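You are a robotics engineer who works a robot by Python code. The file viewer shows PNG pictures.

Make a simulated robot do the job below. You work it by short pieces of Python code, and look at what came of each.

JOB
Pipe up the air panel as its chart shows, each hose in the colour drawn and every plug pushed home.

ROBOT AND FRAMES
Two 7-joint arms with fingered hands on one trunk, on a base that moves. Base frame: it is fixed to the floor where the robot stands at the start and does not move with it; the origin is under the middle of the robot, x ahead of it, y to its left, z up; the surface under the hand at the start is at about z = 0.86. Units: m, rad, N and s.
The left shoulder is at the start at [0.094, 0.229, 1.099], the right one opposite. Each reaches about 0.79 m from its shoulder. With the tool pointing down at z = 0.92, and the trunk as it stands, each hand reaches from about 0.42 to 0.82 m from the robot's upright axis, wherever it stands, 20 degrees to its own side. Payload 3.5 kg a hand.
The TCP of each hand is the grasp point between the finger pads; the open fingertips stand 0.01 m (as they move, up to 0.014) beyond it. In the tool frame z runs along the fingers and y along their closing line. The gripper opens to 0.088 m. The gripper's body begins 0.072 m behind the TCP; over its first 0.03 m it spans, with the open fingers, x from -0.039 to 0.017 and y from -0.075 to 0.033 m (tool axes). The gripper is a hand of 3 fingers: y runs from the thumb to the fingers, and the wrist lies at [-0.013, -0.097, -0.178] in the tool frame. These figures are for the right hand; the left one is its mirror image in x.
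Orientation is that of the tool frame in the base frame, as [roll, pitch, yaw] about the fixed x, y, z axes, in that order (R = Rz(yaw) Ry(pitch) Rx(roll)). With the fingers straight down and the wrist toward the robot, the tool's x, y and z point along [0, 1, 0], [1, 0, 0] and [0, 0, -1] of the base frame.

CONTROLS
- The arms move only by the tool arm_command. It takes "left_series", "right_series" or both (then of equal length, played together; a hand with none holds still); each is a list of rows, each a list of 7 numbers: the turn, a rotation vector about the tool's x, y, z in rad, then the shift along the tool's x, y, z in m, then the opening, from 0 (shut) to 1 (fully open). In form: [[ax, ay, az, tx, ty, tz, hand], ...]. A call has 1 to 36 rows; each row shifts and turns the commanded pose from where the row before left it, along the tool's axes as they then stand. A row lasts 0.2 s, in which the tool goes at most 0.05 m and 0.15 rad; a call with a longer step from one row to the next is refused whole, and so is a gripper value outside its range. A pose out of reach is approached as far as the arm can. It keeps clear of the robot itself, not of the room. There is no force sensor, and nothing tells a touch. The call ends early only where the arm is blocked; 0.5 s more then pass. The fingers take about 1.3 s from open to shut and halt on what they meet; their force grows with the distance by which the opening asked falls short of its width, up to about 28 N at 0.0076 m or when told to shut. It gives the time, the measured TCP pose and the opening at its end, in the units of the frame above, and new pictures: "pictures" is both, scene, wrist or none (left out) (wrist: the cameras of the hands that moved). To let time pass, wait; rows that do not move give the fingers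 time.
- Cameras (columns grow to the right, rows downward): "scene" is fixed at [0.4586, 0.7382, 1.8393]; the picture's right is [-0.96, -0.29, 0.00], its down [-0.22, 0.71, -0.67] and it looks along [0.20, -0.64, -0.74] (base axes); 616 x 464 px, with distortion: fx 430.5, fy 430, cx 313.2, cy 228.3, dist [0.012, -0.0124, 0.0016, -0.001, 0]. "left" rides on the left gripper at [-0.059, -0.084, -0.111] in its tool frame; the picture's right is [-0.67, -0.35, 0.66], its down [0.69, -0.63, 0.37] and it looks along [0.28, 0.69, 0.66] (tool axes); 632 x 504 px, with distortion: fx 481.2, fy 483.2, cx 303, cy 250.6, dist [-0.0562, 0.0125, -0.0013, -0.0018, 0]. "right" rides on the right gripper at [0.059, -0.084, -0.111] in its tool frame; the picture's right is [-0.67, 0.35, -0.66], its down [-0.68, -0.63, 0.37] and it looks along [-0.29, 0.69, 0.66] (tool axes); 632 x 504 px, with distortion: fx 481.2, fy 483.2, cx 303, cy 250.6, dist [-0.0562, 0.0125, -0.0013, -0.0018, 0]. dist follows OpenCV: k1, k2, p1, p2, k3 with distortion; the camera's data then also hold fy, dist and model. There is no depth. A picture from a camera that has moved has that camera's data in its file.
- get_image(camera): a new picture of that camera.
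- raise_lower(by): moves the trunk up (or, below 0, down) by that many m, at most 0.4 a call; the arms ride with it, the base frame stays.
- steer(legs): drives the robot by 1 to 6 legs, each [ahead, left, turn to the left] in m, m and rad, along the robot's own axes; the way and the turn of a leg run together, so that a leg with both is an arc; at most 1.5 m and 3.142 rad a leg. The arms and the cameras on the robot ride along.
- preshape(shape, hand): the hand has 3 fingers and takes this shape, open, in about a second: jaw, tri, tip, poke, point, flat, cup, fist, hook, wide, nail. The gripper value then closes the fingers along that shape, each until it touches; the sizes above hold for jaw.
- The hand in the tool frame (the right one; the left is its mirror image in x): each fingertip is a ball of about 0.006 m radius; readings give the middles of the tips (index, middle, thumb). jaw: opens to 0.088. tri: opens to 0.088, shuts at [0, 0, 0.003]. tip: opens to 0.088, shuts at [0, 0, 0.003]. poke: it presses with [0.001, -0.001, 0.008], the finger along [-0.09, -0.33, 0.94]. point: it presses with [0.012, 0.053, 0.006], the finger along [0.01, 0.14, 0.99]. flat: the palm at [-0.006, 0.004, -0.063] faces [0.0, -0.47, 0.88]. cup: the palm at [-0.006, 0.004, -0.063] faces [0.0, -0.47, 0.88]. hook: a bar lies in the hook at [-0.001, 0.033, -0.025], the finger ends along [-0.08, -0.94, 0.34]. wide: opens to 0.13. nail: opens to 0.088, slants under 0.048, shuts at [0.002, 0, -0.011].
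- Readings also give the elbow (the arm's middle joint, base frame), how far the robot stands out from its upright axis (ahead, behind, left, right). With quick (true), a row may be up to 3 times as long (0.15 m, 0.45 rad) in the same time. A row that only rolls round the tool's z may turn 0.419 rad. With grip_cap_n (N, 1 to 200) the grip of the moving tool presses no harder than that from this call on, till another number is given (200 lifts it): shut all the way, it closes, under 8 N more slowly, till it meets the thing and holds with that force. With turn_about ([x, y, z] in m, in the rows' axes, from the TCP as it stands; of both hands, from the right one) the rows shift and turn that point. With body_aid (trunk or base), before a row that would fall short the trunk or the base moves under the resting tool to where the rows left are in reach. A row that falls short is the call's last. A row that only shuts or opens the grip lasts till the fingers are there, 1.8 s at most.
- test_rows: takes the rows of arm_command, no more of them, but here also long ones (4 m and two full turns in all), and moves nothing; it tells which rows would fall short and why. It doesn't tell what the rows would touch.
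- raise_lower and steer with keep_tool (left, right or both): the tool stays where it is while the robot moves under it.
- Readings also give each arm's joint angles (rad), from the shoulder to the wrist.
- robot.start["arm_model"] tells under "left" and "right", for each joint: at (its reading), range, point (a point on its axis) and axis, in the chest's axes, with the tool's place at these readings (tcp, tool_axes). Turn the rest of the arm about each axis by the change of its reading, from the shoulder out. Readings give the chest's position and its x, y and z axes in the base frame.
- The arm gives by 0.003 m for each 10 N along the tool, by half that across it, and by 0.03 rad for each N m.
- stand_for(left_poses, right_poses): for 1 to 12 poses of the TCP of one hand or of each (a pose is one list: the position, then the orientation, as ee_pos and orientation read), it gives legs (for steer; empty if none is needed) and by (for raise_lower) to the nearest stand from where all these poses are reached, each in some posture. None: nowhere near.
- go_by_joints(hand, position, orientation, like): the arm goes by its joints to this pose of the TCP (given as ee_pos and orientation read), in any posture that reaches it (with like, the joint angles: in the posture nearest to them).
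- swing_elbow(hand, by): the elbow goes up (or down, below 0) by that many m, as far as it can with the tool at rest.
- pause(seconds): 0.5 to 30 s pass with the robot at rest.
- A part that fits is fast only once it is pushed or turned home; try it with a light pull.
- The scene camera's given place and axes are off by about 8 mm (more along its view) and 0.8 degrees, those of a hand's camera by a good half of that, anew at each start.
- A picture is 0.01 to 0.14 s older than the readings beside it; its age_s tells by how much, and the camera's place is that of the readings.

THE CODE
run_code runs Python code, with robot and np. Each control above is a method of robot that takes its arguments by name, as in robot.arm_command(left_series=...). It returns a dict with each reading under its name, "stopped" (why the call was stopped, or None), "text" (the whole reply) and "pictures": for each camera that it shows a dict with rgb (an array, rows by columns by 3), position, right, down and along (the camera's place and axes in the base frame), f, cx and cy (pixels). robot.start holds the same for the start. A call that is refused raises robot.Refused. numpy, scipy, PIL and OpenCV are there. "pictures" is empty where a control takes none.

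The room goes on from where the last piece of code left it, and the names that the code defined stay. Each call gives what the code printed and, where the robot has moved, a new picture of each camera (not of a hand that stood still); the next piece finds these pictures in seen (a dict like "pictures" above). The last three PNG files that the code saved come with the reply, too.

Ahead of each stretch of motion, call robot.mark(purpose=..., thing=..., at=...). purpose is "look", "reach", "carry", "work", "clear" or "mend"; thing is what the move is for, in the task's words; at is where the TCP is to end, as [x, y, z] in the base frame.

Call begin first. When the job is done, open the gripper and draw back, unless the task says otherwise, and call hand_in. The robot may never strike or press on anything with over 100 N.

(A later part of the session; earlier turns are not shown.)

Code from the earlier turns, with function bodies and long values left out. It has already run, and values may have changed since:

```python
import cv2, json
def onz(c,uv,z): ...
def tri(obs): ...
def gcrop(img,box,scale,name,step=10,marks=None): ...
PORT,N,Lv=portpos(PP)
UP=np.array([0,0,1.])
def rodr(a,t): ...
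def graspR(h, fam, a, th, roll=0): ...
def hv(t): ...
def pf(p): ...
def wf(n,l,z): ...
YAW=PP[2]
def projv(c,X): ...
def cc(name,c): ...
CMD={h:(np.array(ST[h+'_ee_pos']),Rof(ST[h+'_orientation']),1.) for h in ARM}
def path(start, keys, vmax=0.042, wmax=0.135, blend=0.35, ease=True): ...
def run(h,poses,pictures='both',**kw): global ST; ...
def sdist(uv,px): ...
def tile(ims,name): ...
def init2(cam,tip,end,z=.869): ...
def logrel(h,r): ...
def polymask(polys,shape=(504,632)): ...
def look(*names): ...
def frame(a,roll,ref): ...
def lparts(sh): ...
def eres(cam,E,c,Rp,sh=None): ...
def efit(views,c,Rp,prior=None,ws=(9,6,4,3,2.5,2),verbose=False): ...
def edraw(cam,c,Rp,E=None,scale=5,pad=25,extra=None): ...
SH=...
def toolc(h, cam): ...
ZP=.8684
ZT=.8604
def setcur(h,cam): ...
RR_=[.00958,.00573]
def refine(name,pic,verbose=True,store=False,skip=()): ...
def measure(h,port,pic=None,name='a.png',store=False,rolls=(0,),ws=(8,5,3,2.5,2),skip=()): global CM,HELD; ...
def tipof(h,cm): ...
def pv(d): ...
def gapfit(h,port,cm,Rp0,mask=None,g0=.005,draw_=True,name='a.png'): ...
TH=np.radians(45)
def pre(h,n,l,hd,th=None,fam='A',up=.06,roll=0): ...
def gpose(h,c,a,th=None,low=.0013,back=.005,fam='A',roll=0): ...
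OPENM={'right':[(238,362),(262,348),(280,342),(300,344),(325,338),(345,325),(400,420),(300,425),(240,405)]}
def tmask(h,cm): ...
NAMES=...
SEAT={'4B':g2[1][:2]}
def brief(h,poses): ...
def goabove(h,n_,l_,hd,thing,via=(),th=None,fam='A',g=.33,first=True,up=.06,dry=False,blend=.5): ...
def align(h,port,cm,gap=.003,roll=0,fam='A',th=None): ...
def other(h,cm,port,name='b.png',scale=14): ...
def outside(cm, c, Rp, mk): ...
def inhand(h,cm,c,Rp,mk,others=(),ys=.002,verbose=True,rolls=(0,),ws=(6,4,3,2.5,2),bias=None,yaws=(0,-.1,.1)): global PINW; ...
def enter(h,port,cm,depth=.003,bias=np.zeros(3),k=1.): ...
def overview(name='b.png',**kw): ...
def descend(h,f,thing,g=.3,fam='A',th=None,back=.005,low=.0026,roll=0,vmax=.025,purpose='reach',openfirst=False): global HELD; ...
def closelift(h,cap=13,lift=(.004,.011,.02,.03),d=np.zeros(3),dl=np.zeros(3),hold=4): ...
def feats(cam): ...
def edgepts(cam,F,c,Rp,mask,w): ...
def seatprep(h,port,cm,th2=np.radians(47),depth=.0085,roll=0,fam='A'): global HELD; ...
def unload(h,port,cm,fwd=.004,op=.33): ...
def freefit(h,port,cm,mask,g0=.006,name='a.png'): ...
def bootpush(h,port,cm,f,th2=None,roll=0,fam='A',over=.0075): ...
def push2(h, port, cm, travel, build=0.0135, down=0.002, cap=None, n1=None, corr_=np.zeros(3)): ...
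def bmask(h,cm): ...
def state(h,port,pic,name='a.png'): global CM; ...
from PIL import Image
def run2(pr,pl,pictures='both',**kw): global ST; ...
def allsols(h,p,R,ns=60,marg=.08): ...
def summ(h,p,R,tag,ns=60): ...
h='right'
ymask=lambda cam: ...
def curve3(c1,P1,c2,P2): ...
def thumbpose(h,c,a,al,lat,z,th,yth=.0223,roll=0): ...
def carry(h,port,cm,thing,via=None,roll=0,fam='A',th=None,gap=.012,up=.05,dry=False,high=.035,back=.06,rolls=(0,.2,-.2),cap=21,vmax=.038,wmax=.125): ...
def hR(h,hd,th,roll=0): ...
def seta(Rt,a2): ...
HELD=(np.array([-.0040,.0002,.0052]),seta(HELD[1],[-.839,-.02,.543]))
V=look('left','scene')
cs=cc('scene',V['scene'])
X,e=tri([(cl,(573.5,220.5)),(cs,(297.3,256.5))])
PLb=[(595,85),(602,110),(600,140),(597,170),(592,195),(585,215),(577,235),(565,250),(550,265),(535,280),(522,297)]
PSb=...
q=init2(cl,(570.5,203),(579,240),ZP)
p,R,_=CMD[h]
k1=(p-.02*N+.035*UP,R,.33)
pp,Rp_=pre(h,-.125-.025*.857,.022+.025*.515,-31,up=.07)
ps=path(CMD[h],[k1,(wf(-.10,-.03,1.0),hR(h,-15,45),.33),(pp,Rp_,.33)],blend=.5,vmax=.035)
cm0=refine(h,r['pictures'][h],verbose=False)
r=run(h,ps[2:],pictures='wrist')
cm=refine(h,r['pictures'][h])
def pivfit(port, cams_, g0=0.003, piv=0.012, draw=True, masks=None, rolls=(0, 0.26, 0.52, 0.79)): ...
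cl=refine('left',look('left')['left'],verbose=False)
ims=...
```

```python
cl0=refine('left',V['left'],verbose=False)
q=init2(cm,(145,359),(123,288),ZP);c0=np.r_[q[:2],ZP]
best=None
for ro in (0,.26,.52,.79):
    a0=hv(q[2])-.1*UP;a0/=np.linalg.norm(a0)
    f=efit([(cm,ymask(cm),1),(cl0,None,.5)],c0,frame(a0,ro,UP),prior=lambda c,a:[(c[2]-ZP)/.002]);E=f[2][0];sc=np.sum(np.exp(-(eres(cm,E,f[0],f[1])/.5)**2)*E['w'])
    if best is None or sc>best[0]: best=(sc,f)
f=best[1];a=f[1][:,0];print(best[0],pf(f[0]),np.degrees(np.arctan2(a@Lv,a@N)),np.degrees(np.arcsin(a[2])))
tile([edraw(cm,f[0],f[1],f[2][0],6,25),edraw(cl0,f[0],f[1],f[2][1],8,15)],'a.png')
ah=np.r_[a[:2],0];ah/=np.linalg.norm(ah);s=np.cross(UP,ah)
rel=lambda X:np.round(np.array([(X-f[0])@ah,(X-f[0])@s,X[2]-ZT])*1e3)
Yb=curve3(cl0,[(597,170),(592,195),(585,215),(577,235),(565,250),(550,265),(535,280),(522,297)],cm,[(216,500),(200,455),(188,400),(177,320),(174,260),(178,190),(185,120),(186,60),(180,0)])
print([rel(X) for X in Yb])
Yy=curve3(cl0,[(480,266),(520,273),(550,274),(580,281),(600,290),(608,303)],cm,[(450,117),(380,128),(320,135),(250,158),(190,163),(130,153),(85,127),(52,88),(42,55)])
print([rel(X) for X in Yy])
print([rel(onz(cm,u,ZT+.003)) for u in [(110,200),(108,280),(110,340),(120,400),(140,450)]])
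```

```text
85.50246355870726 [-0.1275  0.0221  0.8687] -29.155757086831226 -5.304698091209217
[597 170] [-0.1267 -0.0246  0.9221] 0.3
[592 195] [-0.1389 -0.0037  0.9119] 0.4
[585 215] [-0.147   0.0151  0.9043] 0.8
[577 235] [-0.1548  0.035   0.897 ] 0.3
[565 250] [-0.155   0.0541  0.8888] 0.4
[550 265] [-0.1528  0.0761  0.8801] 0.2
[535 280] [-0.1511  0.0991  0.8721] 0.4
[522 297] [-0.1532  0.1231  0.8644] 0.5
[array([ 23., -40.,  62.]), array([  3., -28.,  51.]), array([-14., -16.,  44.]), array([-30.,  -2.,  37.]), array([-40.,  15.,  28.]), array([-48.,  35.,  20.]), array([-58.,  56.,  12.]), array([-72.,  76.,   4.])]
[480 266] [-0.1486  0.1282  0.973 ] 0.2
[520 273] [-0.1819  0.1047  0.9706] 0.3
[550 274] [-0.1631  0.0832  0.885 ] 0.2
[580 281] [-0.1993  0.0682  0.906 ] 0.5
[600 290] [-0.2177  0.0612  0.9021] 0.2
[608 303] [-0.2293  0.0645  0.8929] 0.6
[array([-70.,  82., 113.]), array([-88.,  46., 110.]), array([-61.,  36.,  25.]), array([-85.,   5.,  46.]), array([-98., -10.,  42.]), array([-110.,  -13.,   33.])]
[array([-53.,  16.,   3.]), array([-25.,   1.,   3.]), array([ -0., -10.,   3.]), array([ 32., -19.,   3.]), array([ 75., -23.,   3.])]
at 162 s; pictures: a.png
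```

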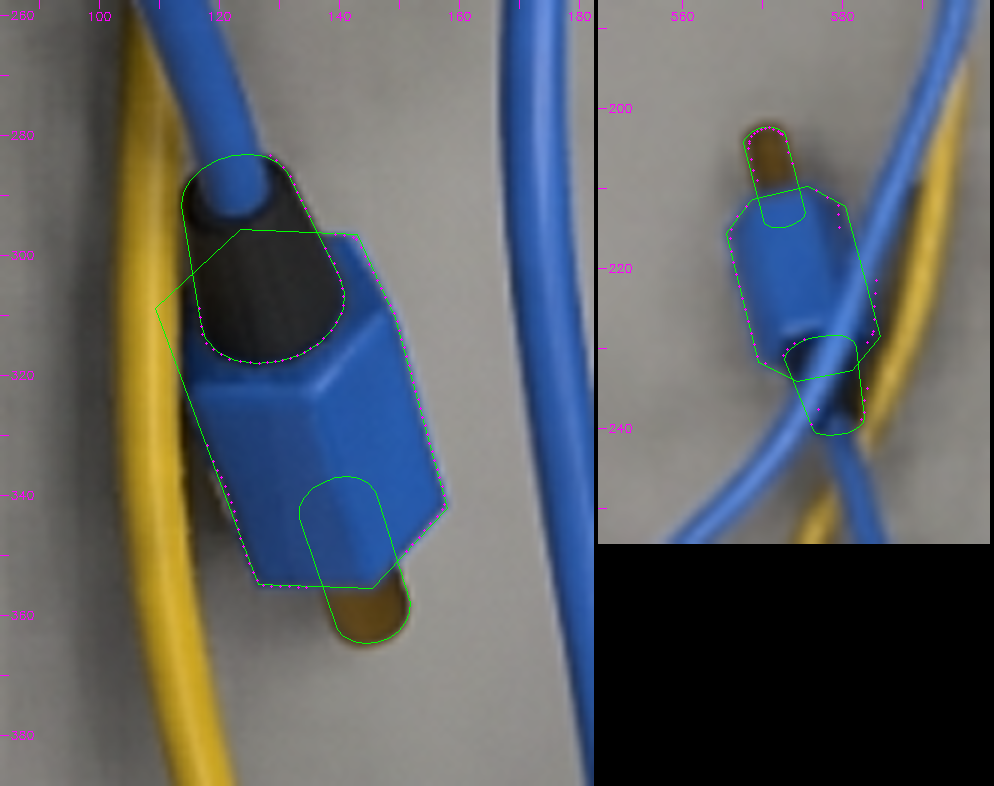

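```python
setcur(h,cm);CUR=f;F0=f
T=lambda al,lat,z:thumbpose(h,f[0],ah,al,lat,z,TH)+(.33,)
ps=path(CMD[h],[T(-.058,-.019,.04),T(-.054,-.019,.016),T(-.012,-.019,.0135)],vmax=.016,wmax=.1,blend=.4)
ps+=[T(-.006,-.015,.013),T(-.005,-.009,.0125),T(-.005,-.004,.011),T(-.005,-.001,.0085),T(-.005,.001,.0072)]
print(len(ps),brief(h,ps))
r=run(h,ps,pictures='wrist');logrel(h,r);print(r[h+'_fingertips'])
cm=refine(h,r['pictures'][h]);p,R=toolc(h,cm);print('lag',pv(CMD[h][0]-p))
gcrop(cm['rgb'],(180,230,380,420),5,'a.png')
```

```text
14 every row is in reach
right t 165.5 rows 14 stopped None err n,l,z mm [ 0.2  0.5 -0.5] rot mrad [-4.7  2.4  1.9] open 0.0289 q [ 2.07  0.5  -1.9   1.77  0.93 -1.18  1.26]
[[0.0002, 0.0199, 0.0028], [-0.0084, -0.0031, -0.0402], [-0.0017, -0.0208, 0.0024]]
right ['1A', '1B', '2B', 'SI'] pose corr [ 0.5 -0.5 -0.1  1.   1.  -0.3] res px 0.06
lag [-1.1 -0.4  1.2]
at 166 s; pictures: scene, right, a.png
```

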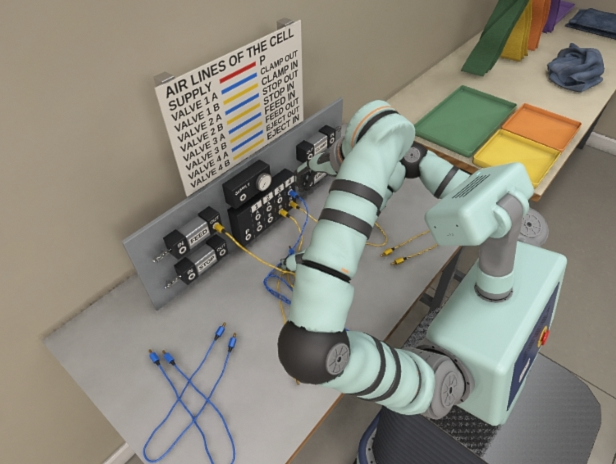

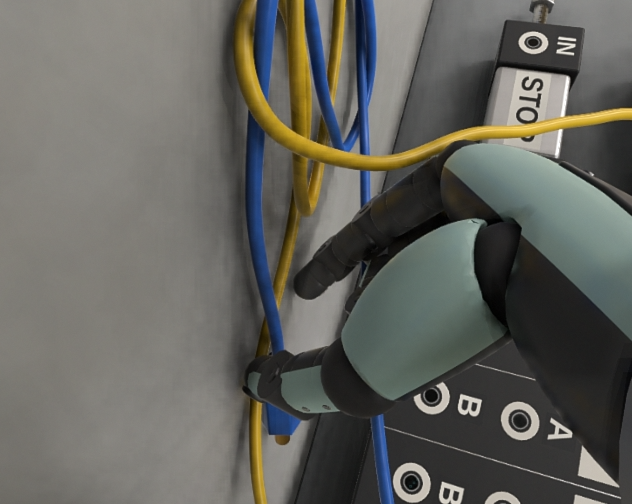

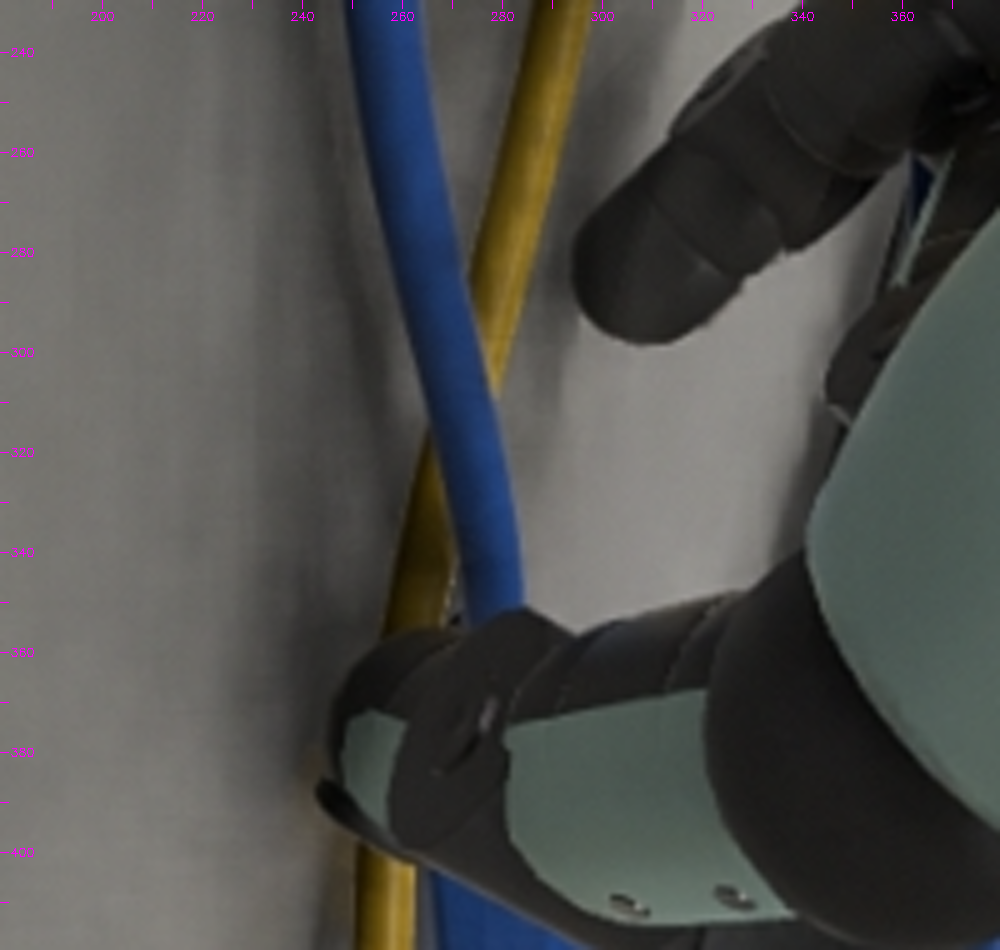

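```python
V=look('left');cl=refine('left',V['left'],verbose=False)
tile([gcrop(cm['rgb'],(230,330,340,470),6,None),gcrop(V['left']['rgb'],(480,120,632,330),4,None)],'a.png')
```

```text
at 166 s; pictures: a.png
```

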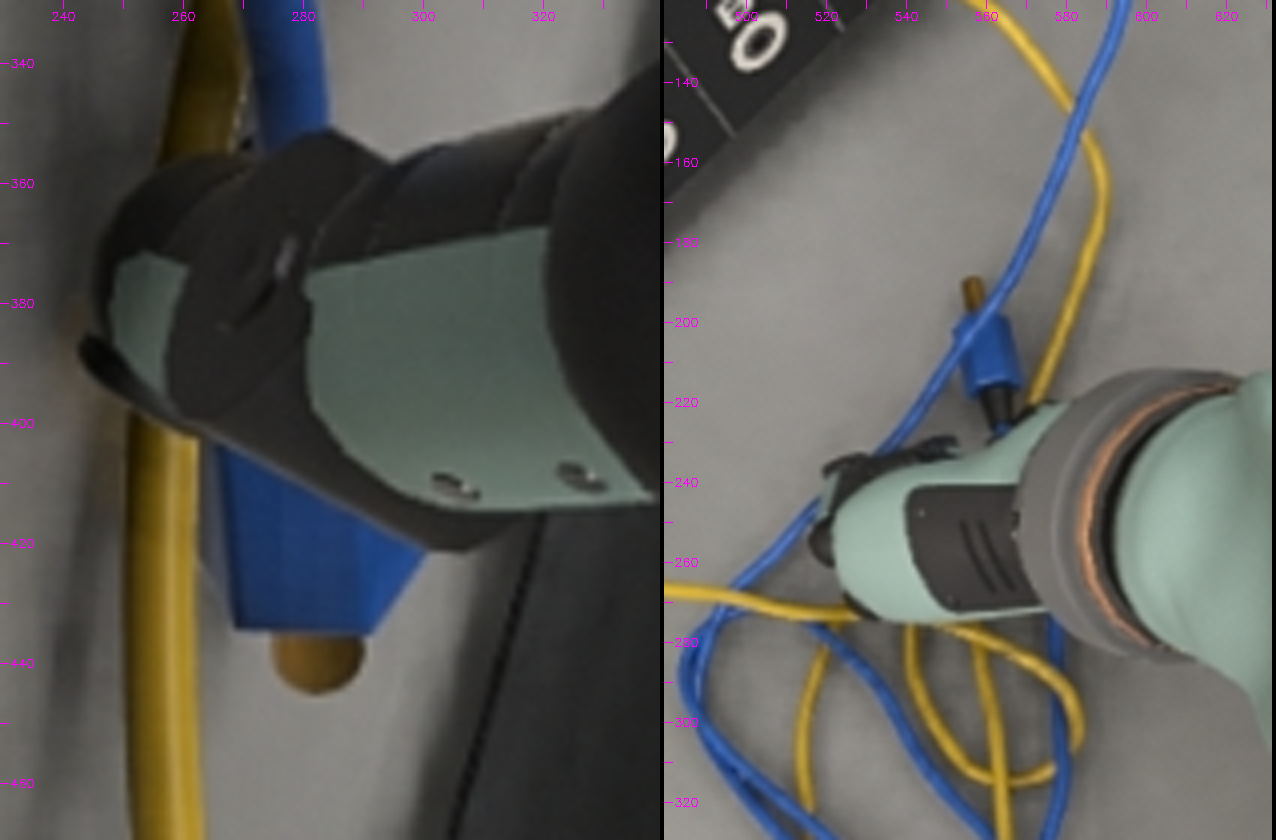

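```python
X,e=tri([(cl,(556.5,190)),(cm,(282.3,438))]);print('tip',pf(X),e)
X2=onz(cl,(564,226),.870);print(pf(X2));a0=(X-X2)/np.linalg.norm(X-X2)
mk=ymask(cm)|polymask([[(240,350),(345,325),(400,420),(312,424),(300,422),(262,404),(240,390)]])
best=None
for ro in (0,.26,.52,.79):
    f=efit([(cm,mk,1),(cl,None,1)],X-a0*(SH[1]/2+SH[3]),frame(a0,ro,UP),prior=lambda c,a:[(c[2]-ZP)/.001],ws=(5,3,2));sc=sum(np.sum(np.exp(-(eres(c_,E,f[0],f[1])/.5)**2)*E['w']) for c_,E in zip((cm,cl),f[2]) if E['n'])
    if best is None or sc>best[0]: best=(sc,f)
f=best[1];a=f[1][:,0];print(best[0],pf(f[0]),np.degrees(np.arctan2(a@Lv,a@N)),np.degrees(np.arcsin(a[2])))
tile([edraw(cm,f[0],f[1],f[2][0],6,25),edraw(cl,f[0],f[1],f[2][1],8,15)],'a.png')
ah=np.r_[a[:2],0];ah/=np.linalg.norm(ah);s=np.cross(UP,ah);p,R=toolc(h,cm)
print('thumb',rel(p+R@[0,-.0215,.003]),'index',rel(p+R@[0,.02,.003]),'yaw',np.degrees((R.T@a)[1]))
Yy=curve3(cl,[(585,180),(580,200),(573,218)],cm,[(258,500),(257,440),(256,400),(264,340),(285,250)]);print([rel(X) for X in Yy])
print([rel(onz(cl,u,ZT+.003)) for u in [(585,180),(580,200),(573,218)]])
```

```text
tip [-0.0797  0.0076  0.8671] [array([ 0.1, -0.1]), array([ 0.1, -0.3])]
[-0.1233  0.0341  0.87  ]
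58.96827529634308 [-0.1029  0.0218  0.8678] -31.34616821867829 -0.07446930606039315
thumb [-25. -10.   6.] index [-27.  31.   6.] yaw -2.2580040426809167
[585 180] [-0.0961 -0.0205  0.8686] 22.9
[580 200] [-0.1108  0.0004  0.868 ] 0.2
[573 218] [-0.1198  0.02    0.8635] 0.4
[array([ 28., -33.,   8.]), array([  4., -22.,   8.]), array([-13., -10.,   3.])]
[array([ 31., -32.,   3.]), array([  7., -22.,   3.]), array([-13., -10.,   3.])]
at 166 s; pictures: a.png
```

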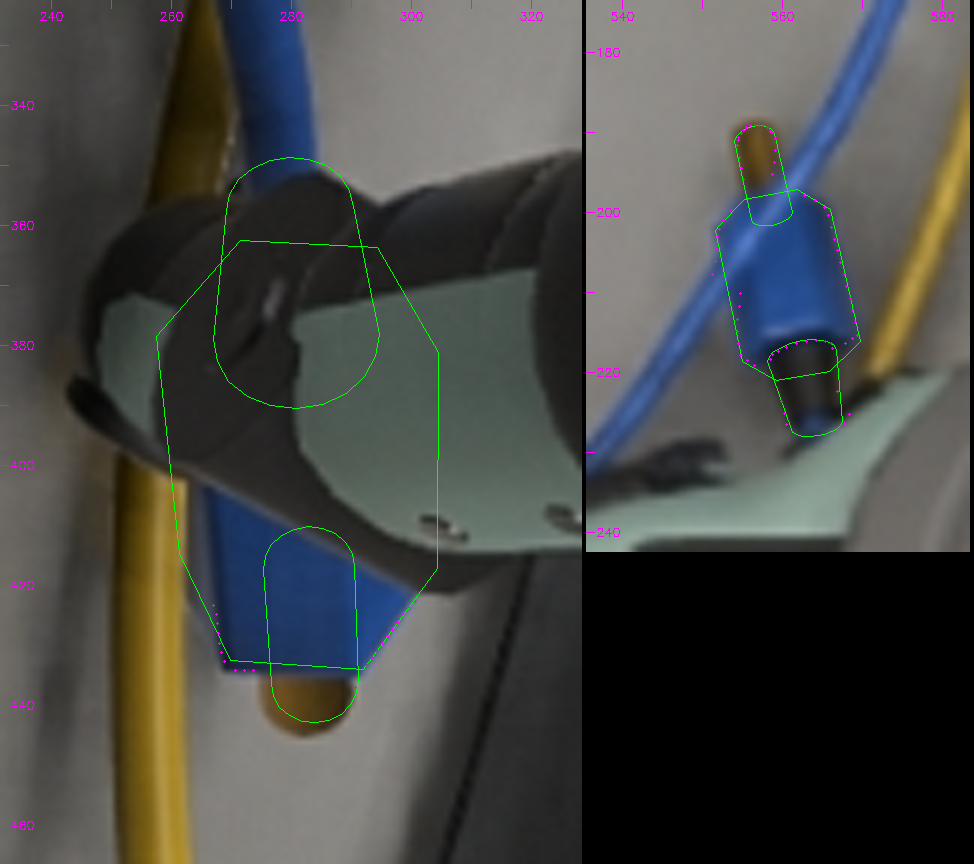

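```python
setcur(h,cm);CUR=f
T=lambda al,lat,z:thumbpose(h,f[0],ah,al,lat,z,TH,yth=.0215)+(.33,)
ps=[T(-.024,-.014,.0135),T(-.013,-.018,.0145),T(-.001,-.017,.0135),T(0,-.012,.0125),T(0,-.007,.0105),T(0,-.004,.0075)]
r=run(h,ps,pictures='wrist');logrel(h,r);print(r[h+'_fingertips'])
cm=refine(h,r['pictures'][h]);p,R=toolc(h,cm);print('lag',pv(CMD[h][0]-p))
V=look('left');cl=refine('left',V['left'],verbose=False)
tile([gcrop(cm['rgb'],(220,260,350,450),5,None),gcrop(V['left']['rgb'],(480,120,632,330),4,None)],'a.png')
```

```text
right t 167.8 rows 6 stopped None err n,l,z mm [-0.1 -0.2  0.2] rot mrad [ 0.8 -2.6 -1.8] open 0.0275 q [ 2.06  0.49 -1.91  1.67  0.95 -1.13  1.21]
[[0.0002, 0.0215, 0.0027], [-0.0084, -0.0031, -0.0402], [0.0006, -0.0205, 0.0026]]
right ['1A', '2A', '2B', 'SO'] pose corr [-0.2  0.2  0.9  0.5 -0.9  0.1] res px 0.08
lag [-0.4 -0.1  0.2]
at 168 s; pictures: scene, right, a.png
```

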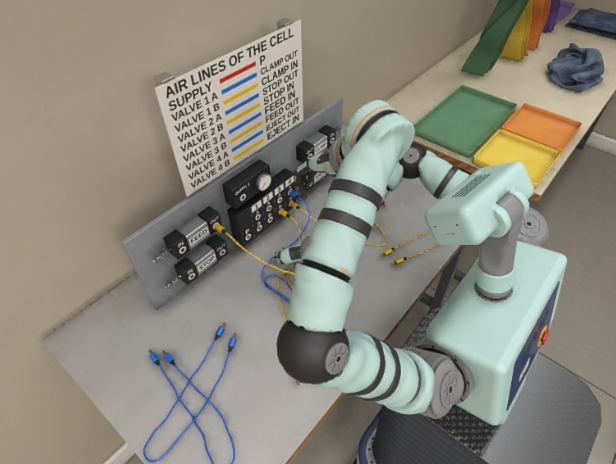

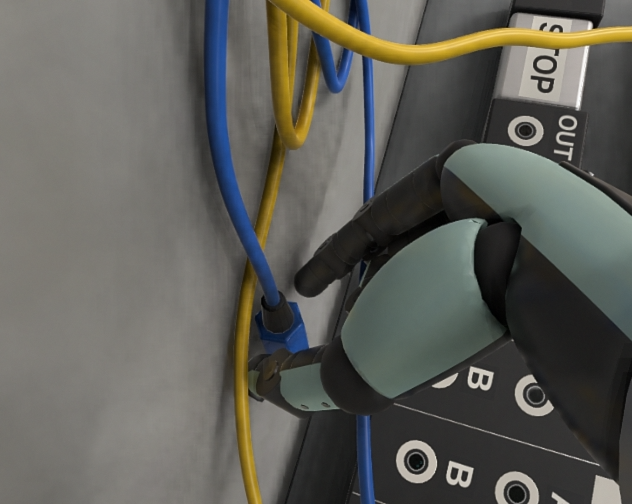

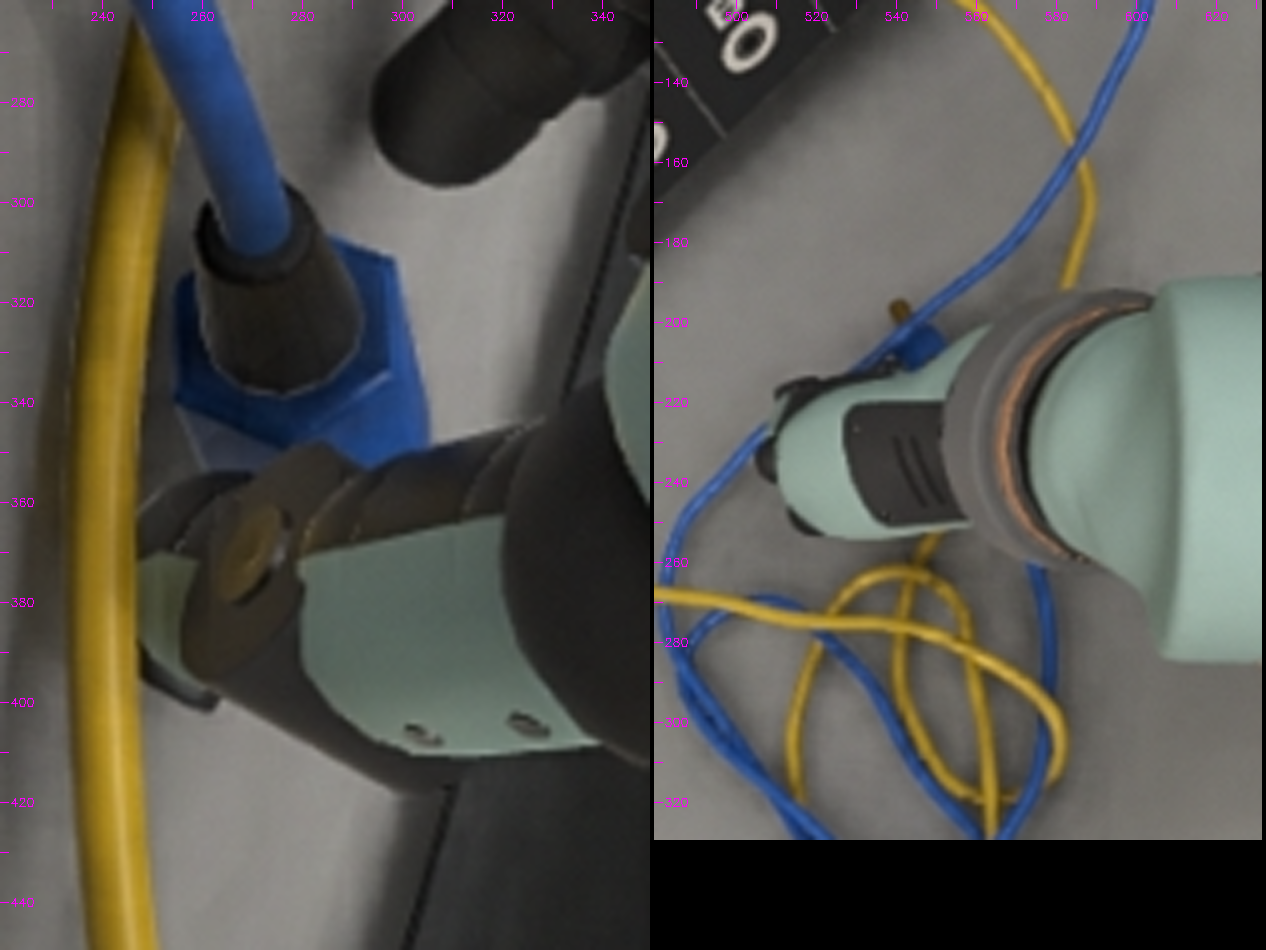

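```python
def refit(h,cm,c0,a0,mk,others=(),dls=(0,),das=(0,),yaws=(0,),zs=.0008,name='a.png'):
    best=None;s=np.cross(UP,a0)
    for ro in (0,.35,.7):
      for dl in dls:
       for da in das:
        for y in yaws:
          vs=[(cm,mk,1)]+[(o,None,.7) for o in others]
          f=efit(vs,c0+dl*s+da*a0,frame(rodr(UP,y)@a0,ro,UP),prior=lambda c,a:[a[2]/.03,(c[2]-.8680)/zs]);sc=sum(np.sum(np.exp(-(eres(v[0],E,f[0],f[1])/.5)**2)*E['w']) for v,E in zip(vs,f[2]) if E['n'])
          if best is None or sc>best[0]: best=(sc,f)
    f=best[1];p,R=toolc(h,cm);m=p+R@[0,0,.0033];d=f[0]-m;a1=f[1][:,0];s1=np.cross(UP,a1)
    print('score',round(best[0]),pf(f[0]),'plug vs tips: ahead %.1f left %.1f up %.1f'%(d@a1*1e3,d@s1*1e3,d[2]*1e3),'yaw %.1f pitch %.1f'%(np.degrees((R.T@a1)[1]),np.degrees(a1[2])),'tips z %.4f'%m[2])
    tile([edraw(cm,f[0],f[1],f[2][0],6,30)]+[edraw(o,f[0],f[1],E,8,15) for o,E in zip(others,f[2][1:])],name);return f
mk=ymask(cm)|polymask([[(235,362),(262,350),(282,345),(300,348),(325,340),(345,325),(400,420),(230,420)]])
f=refit(h,cm,CUR[0]+.010*s,ah,mk,dls=(0,.003),das=(0,-.003),yaws=(.2,))
```

```text
score 77 [-0.0984  0.0306  0.8686] plug vs tips: ahead -2.9 left -7.4 up 1.1 yaw 13.0 pitch 0.1 tips z 0.8675
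at 168 s; pictures: a.png
```

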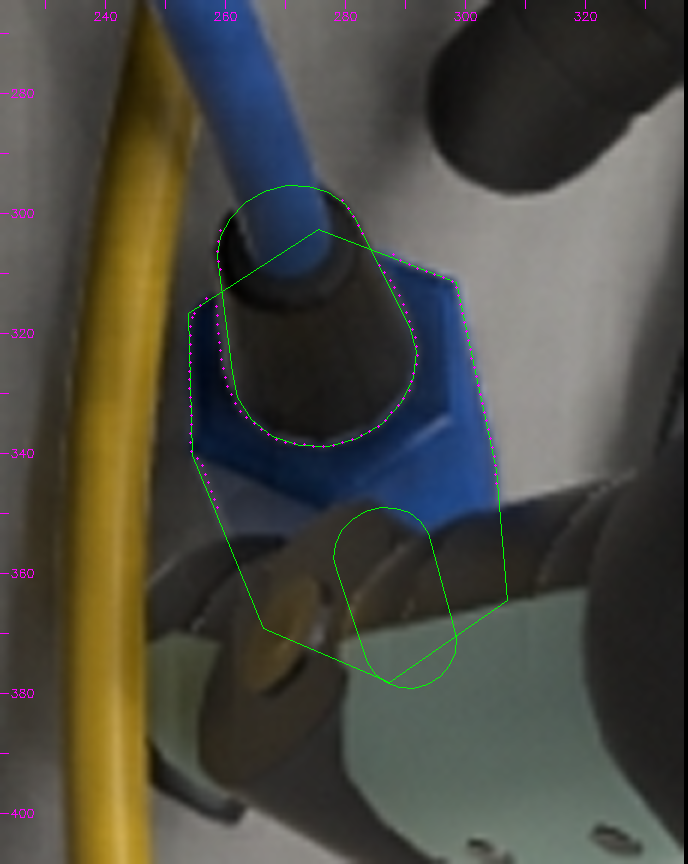

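```python
def grab(h,cm,f,thing,port,th=None,lift=None,back=.005,low=.0021,cap=13,yawk=1.,fam='A'):
    global HELD,CUR
    setcur(h,cm);CUR=f;st=CMD[h];a1=f[1][:,0].copy();a1[2]=0;a1/=np.linalg.norm(a1)
    pg,Rg=gpose(h,np.r_[f[0][:2],ZP],a1,th or TH,low,back,fam)
    ps=path(st,[(pg,Rg,.2)],vmax=.006,wmax=.11,ease=False);ps=[(p_,R_,g_) for (p_,R_,_),g_ in zip(ps,np.linspace(st[2],.2,len(ps)+1)[1:])]
    HELD=(Rg.T@(f[0]-pg),Rg.T@f[1]);s1=np.cross(UP,a1)
    lift=lift or ((0,0,.004),(0,0,.011),(0,0,.02),(0,0,.03))
    ps+=[(pg,Rg,0.)]*4+[(pg+al*a1+la*s1+z*UP,Rg,0.) for al,la,z in lift]
    robot.mark(purpose='carry',thing=thing,at=list(PORT[port]-.04*N))
    r=run(h,ps,pictures='wrist',grip_cap_n=cap);logrel(h,r);print(r[h+'_fingertips'])
    cm,_=measure(h,None,r['pictures'][h],rolls=(0,.26,.52,.79));return cm
cm=grab(h,cm,f,'second plug of the blue hose to EJECT OUT','EO',lift=((0,0,.004),(-.004,0,.011),(-.014,-.002,.018),(-.03,-.007,.023),(-.045,-.015,.027)))
V=look('left');gcrop(V['left']['rgb'],(440,60,632,420),3,'b.png');
```

```text
right t 171.9 rows 12 stopped None err n,l,z mm [ 0.3 -0.4 -0.6] rot mrad [ 5.7 -2.6  1.1] open 0.0113 q [ 2.13  0.65 -1.9   1.98  0.83 -1.07  1.18]
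[[0.0005, 0.0115, 0.0033], [-0.0074, -0.0029, -0.0489], [0.0, -0.0107, 0.0024]]
right ['1A', '1B', '2B', 'FI'] pose corr [ 0.6 -0.5  0.2  1.3  1.2 -0.8] res px 0.08
in tool c [-4.  -0.3  5.9] a [-0.697  0.005  0.717] tilt 45.8 | vs tips: ahead 5.2 up 0.9 lat -0.7 score 62 edges 84 pin edges 10 pin px out/miss/in (0, 0, 61)
at 172 s; pictures: scene, right, a.png, b.png
```

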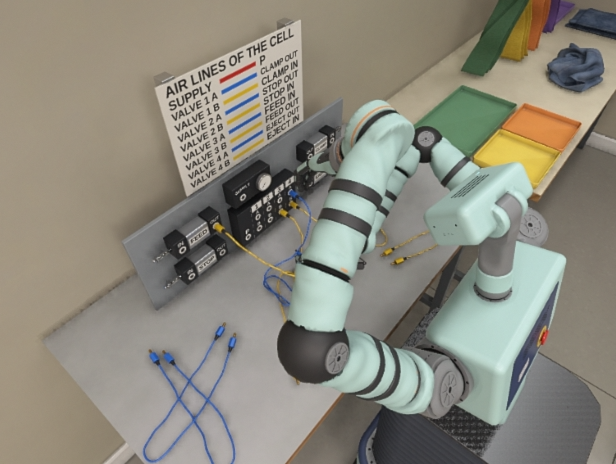

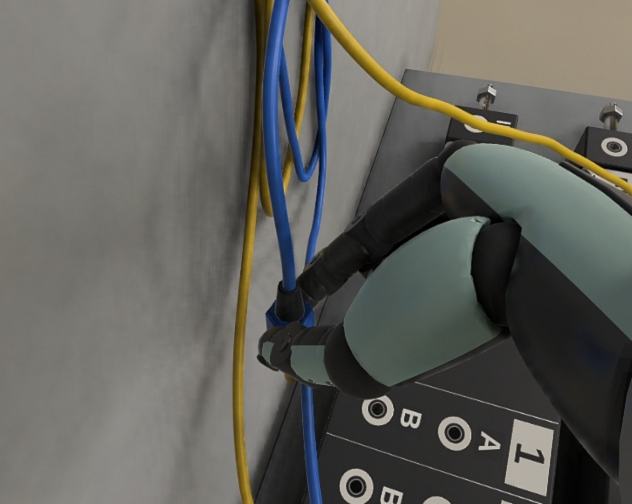

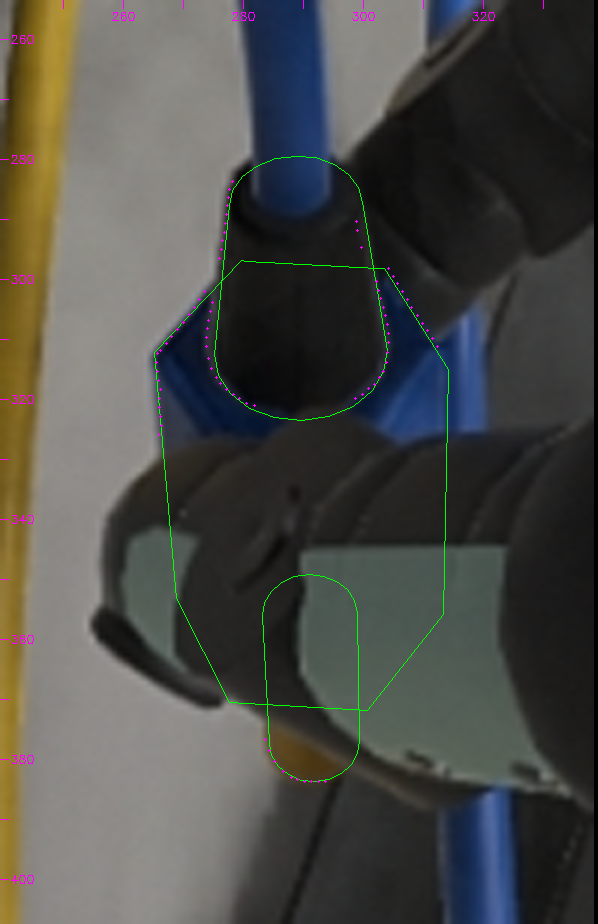

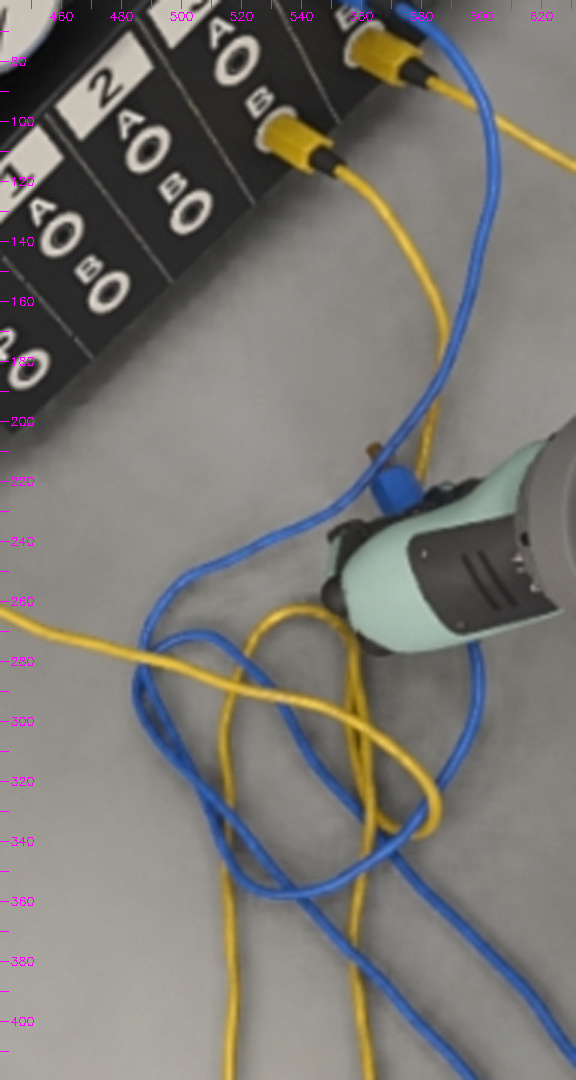

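```python
cm=carry(h,'EO',cm,'second plug of the blue hose to EJECT OUT',via=[(wf(-.185,.028,.90),hR(h,-25,45),0),(wf(-.195,-.04,.925),hR(h,-45,45),0),(wf(-.17,-.15,.955),hR(h,-55,45),0),(wf(-.135,-.235,.97),hR(h,-35,45),0)],back=.04,high=.008,vmax=.03)
V=look('left');gcrop(V['left']['rgb'],(440,0,632,460),2.5,'b.png');
```

```text
19 every row is in reach
right t 176.7 rows 19 stopped None err n,l,z mm [-1.  -0.3  0.1] rot mrad [-4.5  0.9 -1.9] open 0.0103 q [ 2.31  1.11 -2.42  1.68  0.76  0.24  0.12]
[[0.0011, 0.0117, 0.0028], [-0.0074, -0.0029, -0.0489], [0.0004, -0.0086, 0.0023]]
right ['P', 'S', '1A', '1B', '2B', 'FI', 'SO', 'SI', 'CO', 'EO'] pose corr [ 1.1  0.7  0.9  0.3 -0.2  0.2] res px 0.13
in tool c [-3.5  0.1  5.8] a [-0.735 -0.056  0.676] tilt 42.5 | vs tips: ahead 5.5 up 0.5 lat -1.5 score 75 edges 100 pin edges 18 pin px out/miss/in (0, 0, 182)
pin tip from port n,l,z mm [-12.98  -2.05   1.2 ] axis yaw,pitch deg [-3.3  3.1]
at 177 s; pictures: scene, right, a.png, b.png
```

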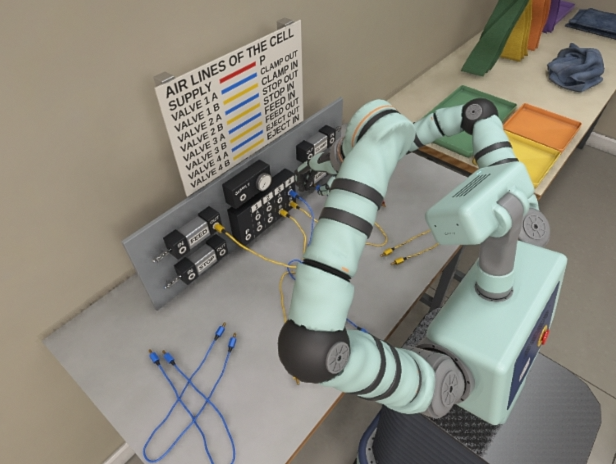

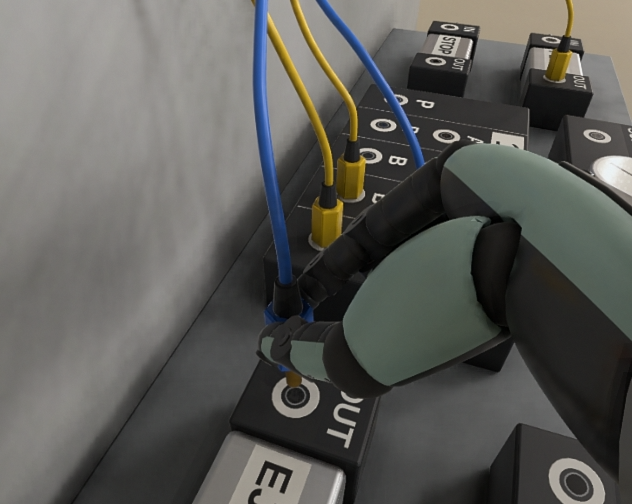

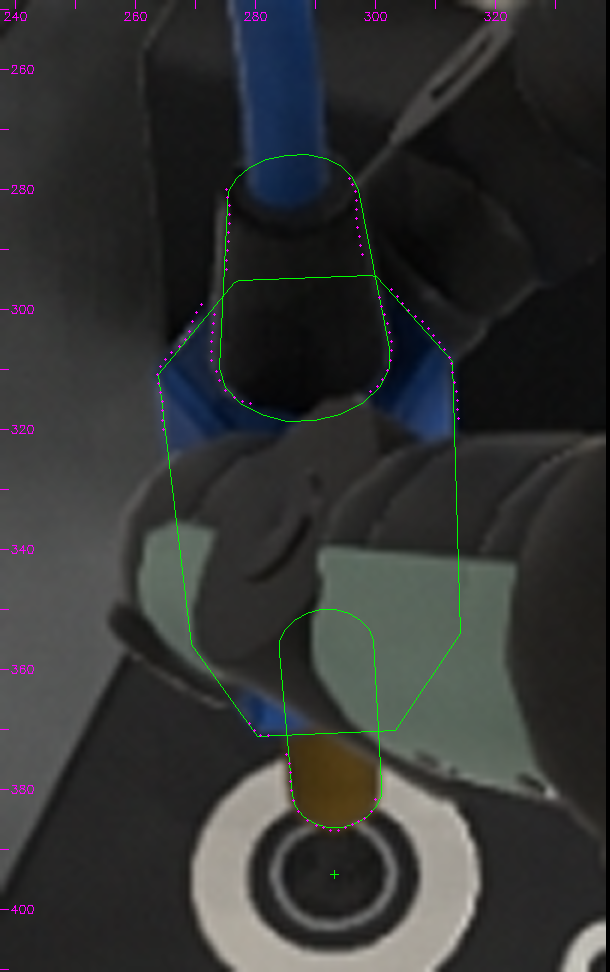

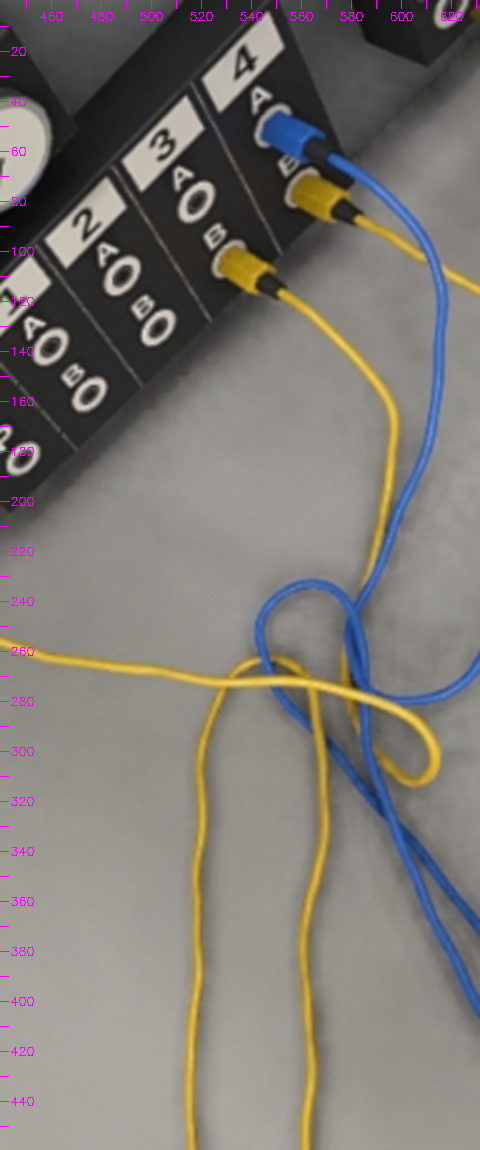

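```python
def ipose(h,port,gap,held=None,roll=0,th=None,fam='A',yawk=.4):
    ct,Rt=held or HELD;at=Rt[:,0];a1=at*[1,yawk,1];a1/=np.linalg.norm(a1);R0=graspR(h,fam,N,th or TH,roll);a0=R0@a1
    v=np.cross(a0,N);R=cv2.Rodrigues(v/np.linalg.norm(v)*np.arcsin(np.linalg.norm(v)))[0]@R0 if np.linalg.norm(v)>1e-9 else R0
    return PORT[port]-N*gap-R@(ct+at*(SH[1]/2+SH[3])),R
cm=align(h,'EO',cm,gap=.003)
```

```text
right t 178.9 rows 2 stopped None err n,l,z mm [-0.4  1.3 -2.5] rot mrad [-2.2  0.6 -0.3] open 0.0101 q [ 2.35  1.02 -2.52  1.58  0.65  0.39  0.24]
right ['P', 'S', '1A', '1B', '2B', 'FI', 'SO', 'SI', 'CO', 'EO'] pose corr [ 0.1 -0.2  0.3 -0.3  0.2  0.4] res px 0.1
in tool c [-3.9  0.5  6.5] a [-0.749 -0.061  0.66 ] tilt 41.3 | vs tips: ahead 6.1 up 0.1 lat -1.1 score 46 edges 104 pin edges 19 pin px out/miss/in (65, 0, 190)
pin tip from port n,l,z mm [-1.99  1.   -1.95] axis yaw,pitch deg [-2.1  1.1]
at 179 s; pictures: scene, right, a.png
```

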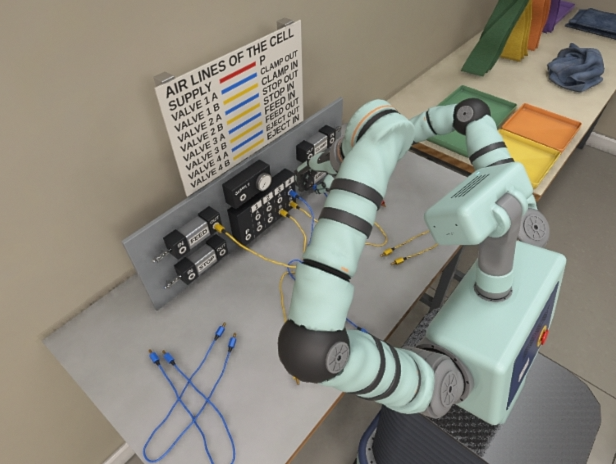

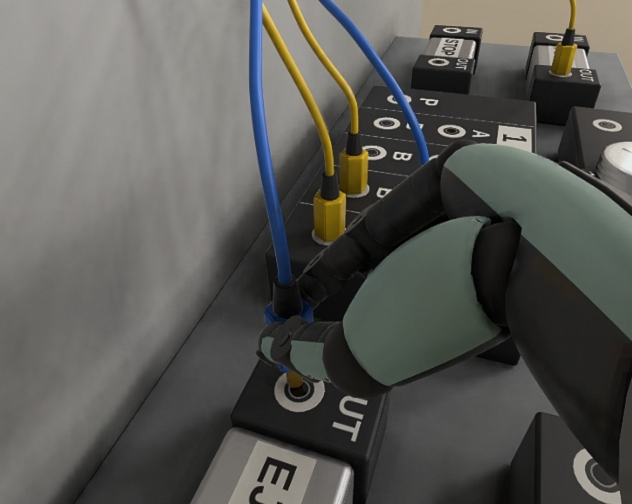

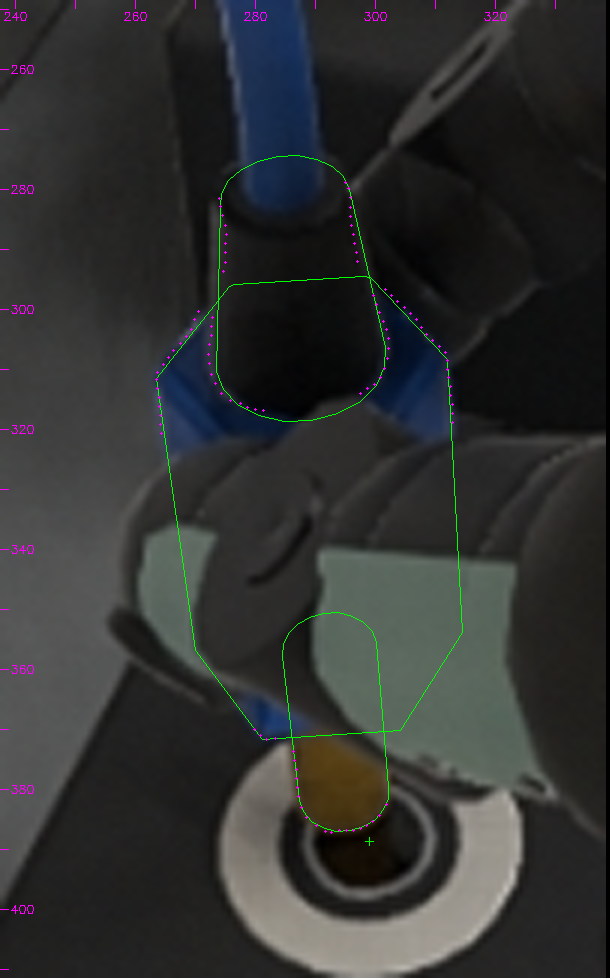

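```python
cm,_=measure(h,'EO',None,name=None)
HELD=((HELD[0]+np.array([-.0035,.0001,.0058]))/2,HELD[1]);print(pv(tipof(h,cm)-PORT['EO']))
def enter(h,port,cm,depth=.003,bias=np.zeros(3),k=1.):
    setcur(h,cm);p,R,g=CMD[h];e=PORT[port]-tipof(h,cm);gap=e@N;lat=(e-gap*N)*k+bias
    d1=max(gap-.0018,0);n1=max(1,int(np.ceil(d1/.006)),2 if np.linalg.norm(lat)>.0012 else 1)
    ps=[(p+lat*min(1,(i+1)/max(n1-1,1))+d1*N*(i+1)/n1,R,0) for i in range(n1)]+[(p+lat+N*(d1+(gap+depth-d1)*(i+1)/2),R,0) for i in range(2)]
    robot.mark(purpose='work',thing=f'push the plug home in port {NAMES[port]}',at=list(p+lat+(gap+.0146)*N))
    r=run(h,ps,pictures='wrist');logrel(h,r);print(np.array(r[h+'_fingertips'])[[0,2]].ravel()*1e3)
    global HELD0;HELD0=HELD
    cm,im=measure(h,port,r['pictures'][h]);print('lag',pv(CMD[h][0]-toolc(h,cm)[0]));return cm
cm=enter(h,'EO',cm,depth=.004)
```

```text
right ['P', 'S', '1A', '1B', '2B', 'FI', 'SO', 'SI', 'CO', 'EO'] pose corr [ 0.1 -0.3  0.4 -0.3  0.3  0.2] res px 0.09
in tool c [-3.8 -1.4  4.9] a [-0.772 -0.142  0.619] tilt 38.3 | vs tips: ahead 5.4 up 1.0 lat -3.0 score 45 edges 104 pin edges 23 pin px out/miss/in (0, 4, 285)
pin tip from port n,l,z mm [-3.36 -3.16  0.55] axis yaw,pitch deg [-6.8  3.7]
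[-3.2 -2.4  0.1]
right t 180.4 rows 4 stopped None err n,l,z mm [-4.1  1.5  1.6] rot mrad [-1.5  2.5 -0.9] open 0.0101 q [ 2.31  1.03 -2.45  1.55  0.51  0.38  0.37]
[ 1.3  9.6  3.   3.  -9.7  1.6]
right ['P', 'S', '1A', '1B', '2B', 'FI', 'SO', 'SI', 'CO', 'EO'] pose corr [ 0.7  0.2  0.7 -1.   0.9  0.7] res px 0.14
in tool c [-1.6  0.2  5.7] a [-0.712 -0.106  0.694] tilt 44.0 | vs tips: ahead 5.0 up 0.2 lat 0.2 score 43 edges 109 pin edges 22 pin px out/miss/in (73, 1, 223)
pin tip from port n,l,z mm [-0.79  3.37 -1.88] axis yaw,pitch deg [-4.6 -1.9]
lag [ 3.6 -1.5 -2.3]
at 180 s; pictures: scene, right, a.png
```

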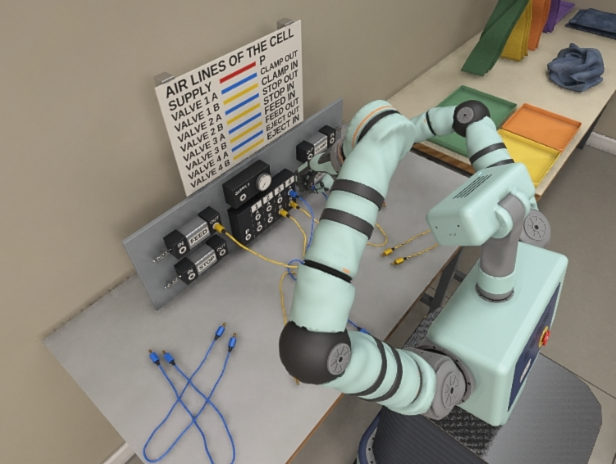

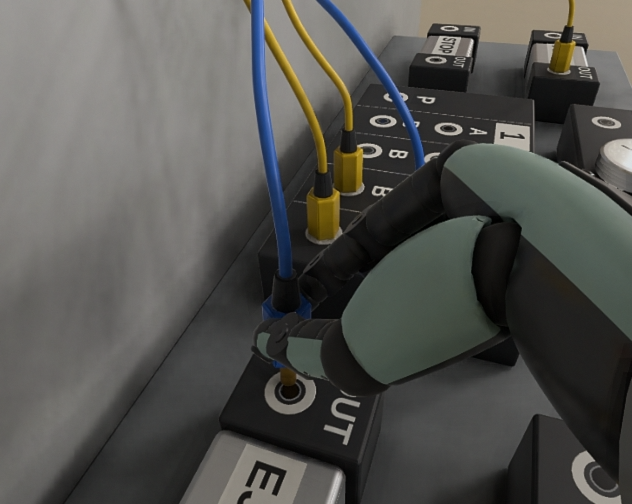

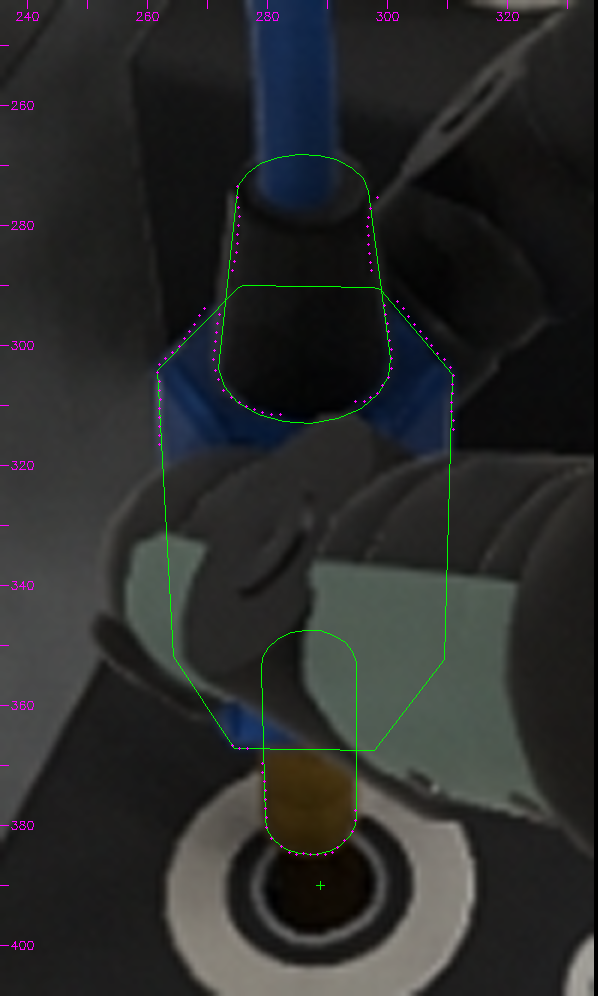

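```python
def outside(cm,c,Rp,mk):
    LP=lparts(SH);U=[projv(cm,c+X@Rp.T) for X in LP];t=projv(cm,c+Rp[:,0]*(SH[1]/2+SH[3]-.003))
    ys,xs=np.mgrid[int(t[1])-16:int(t[1])+17,int(t[0])-16:int(t[0])+17];ok=(ys>=0)&(ys<504)&(xs>=0)&(xs<632);xs=xs[ok];ys=ys[ok];px=np.c_[xs,ys].astype(float)
    f=cm['rgb'][ys,xs].astype('f');br=(f[:,0]>f[:,2]*1.6+4)&(f[:,0]>f[:,1]*1.12)&(f[:,1]>f[:,2]*1.25)&(f[:,0]>48)
    d=np.minimum(sdist(U[0],px),sdist(U[1],px));dp=sdist(U[1],px)
    return int((br&(d>1)).sum()),int((~br&(dp<-1.5)&(sdist(U[0],px)>0)&~mk[ys,xs]).sum()),int((br&(dp<0)).sum())
print(cm['rgb'][378,287],cm['rgb'][390,288],cm['rgb'][383,287])
robot.mark(purpose='mend',thing='plug that missed EJECT OUT',at=list(CMD[h][0]-.006*N))
p,R,_=CMD[h]
r=run(h,[(p-.005*N,R,0),(p-.0068*N-.0022*Lv+.002*UP,R,0)],pictures='wrist');logrel(h,r)
HELD=(np.array([-.0033,.0002,.0060]),HELD[1])
cm,_=measure(h,'EO',r['pictures'][h])
```

```text
[53 39 10] [17 10  3] [41 30  6]
right t 181.5 rows 2 stopped None err n,l,z mm [0.8 0.6 0.9] rot mrad [ 1.1 -0.5 -0.1] open 0.0101 q [ 2.3   1.07 -2.42  1.58  0.44  0.35  0.44]
right ['P', 'S', '1A', '1B', '2A', '2B', 'FI', 'SO', 'SI', 'CO', 'EO'] pose corr [ 0.2  1.1  0.3  0.6 -0.7  1.4] res px 0.14
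in tool c [-3.9  0.1  6.2] a [-0.743 -0.04   0.668] tilt 41.9 | vs tips: ahead 6.2 up 0.3 lat -0.0 score 42 edges 98 pin edges 16 pin px out/miss/in (0, 44, 85)
pin tip from port n,l,z mm [-0.49  2.07  1.45] axis yaw,pitch deg [-1.   0.6]
at 182 s; pictures: scene, right, a.png
```

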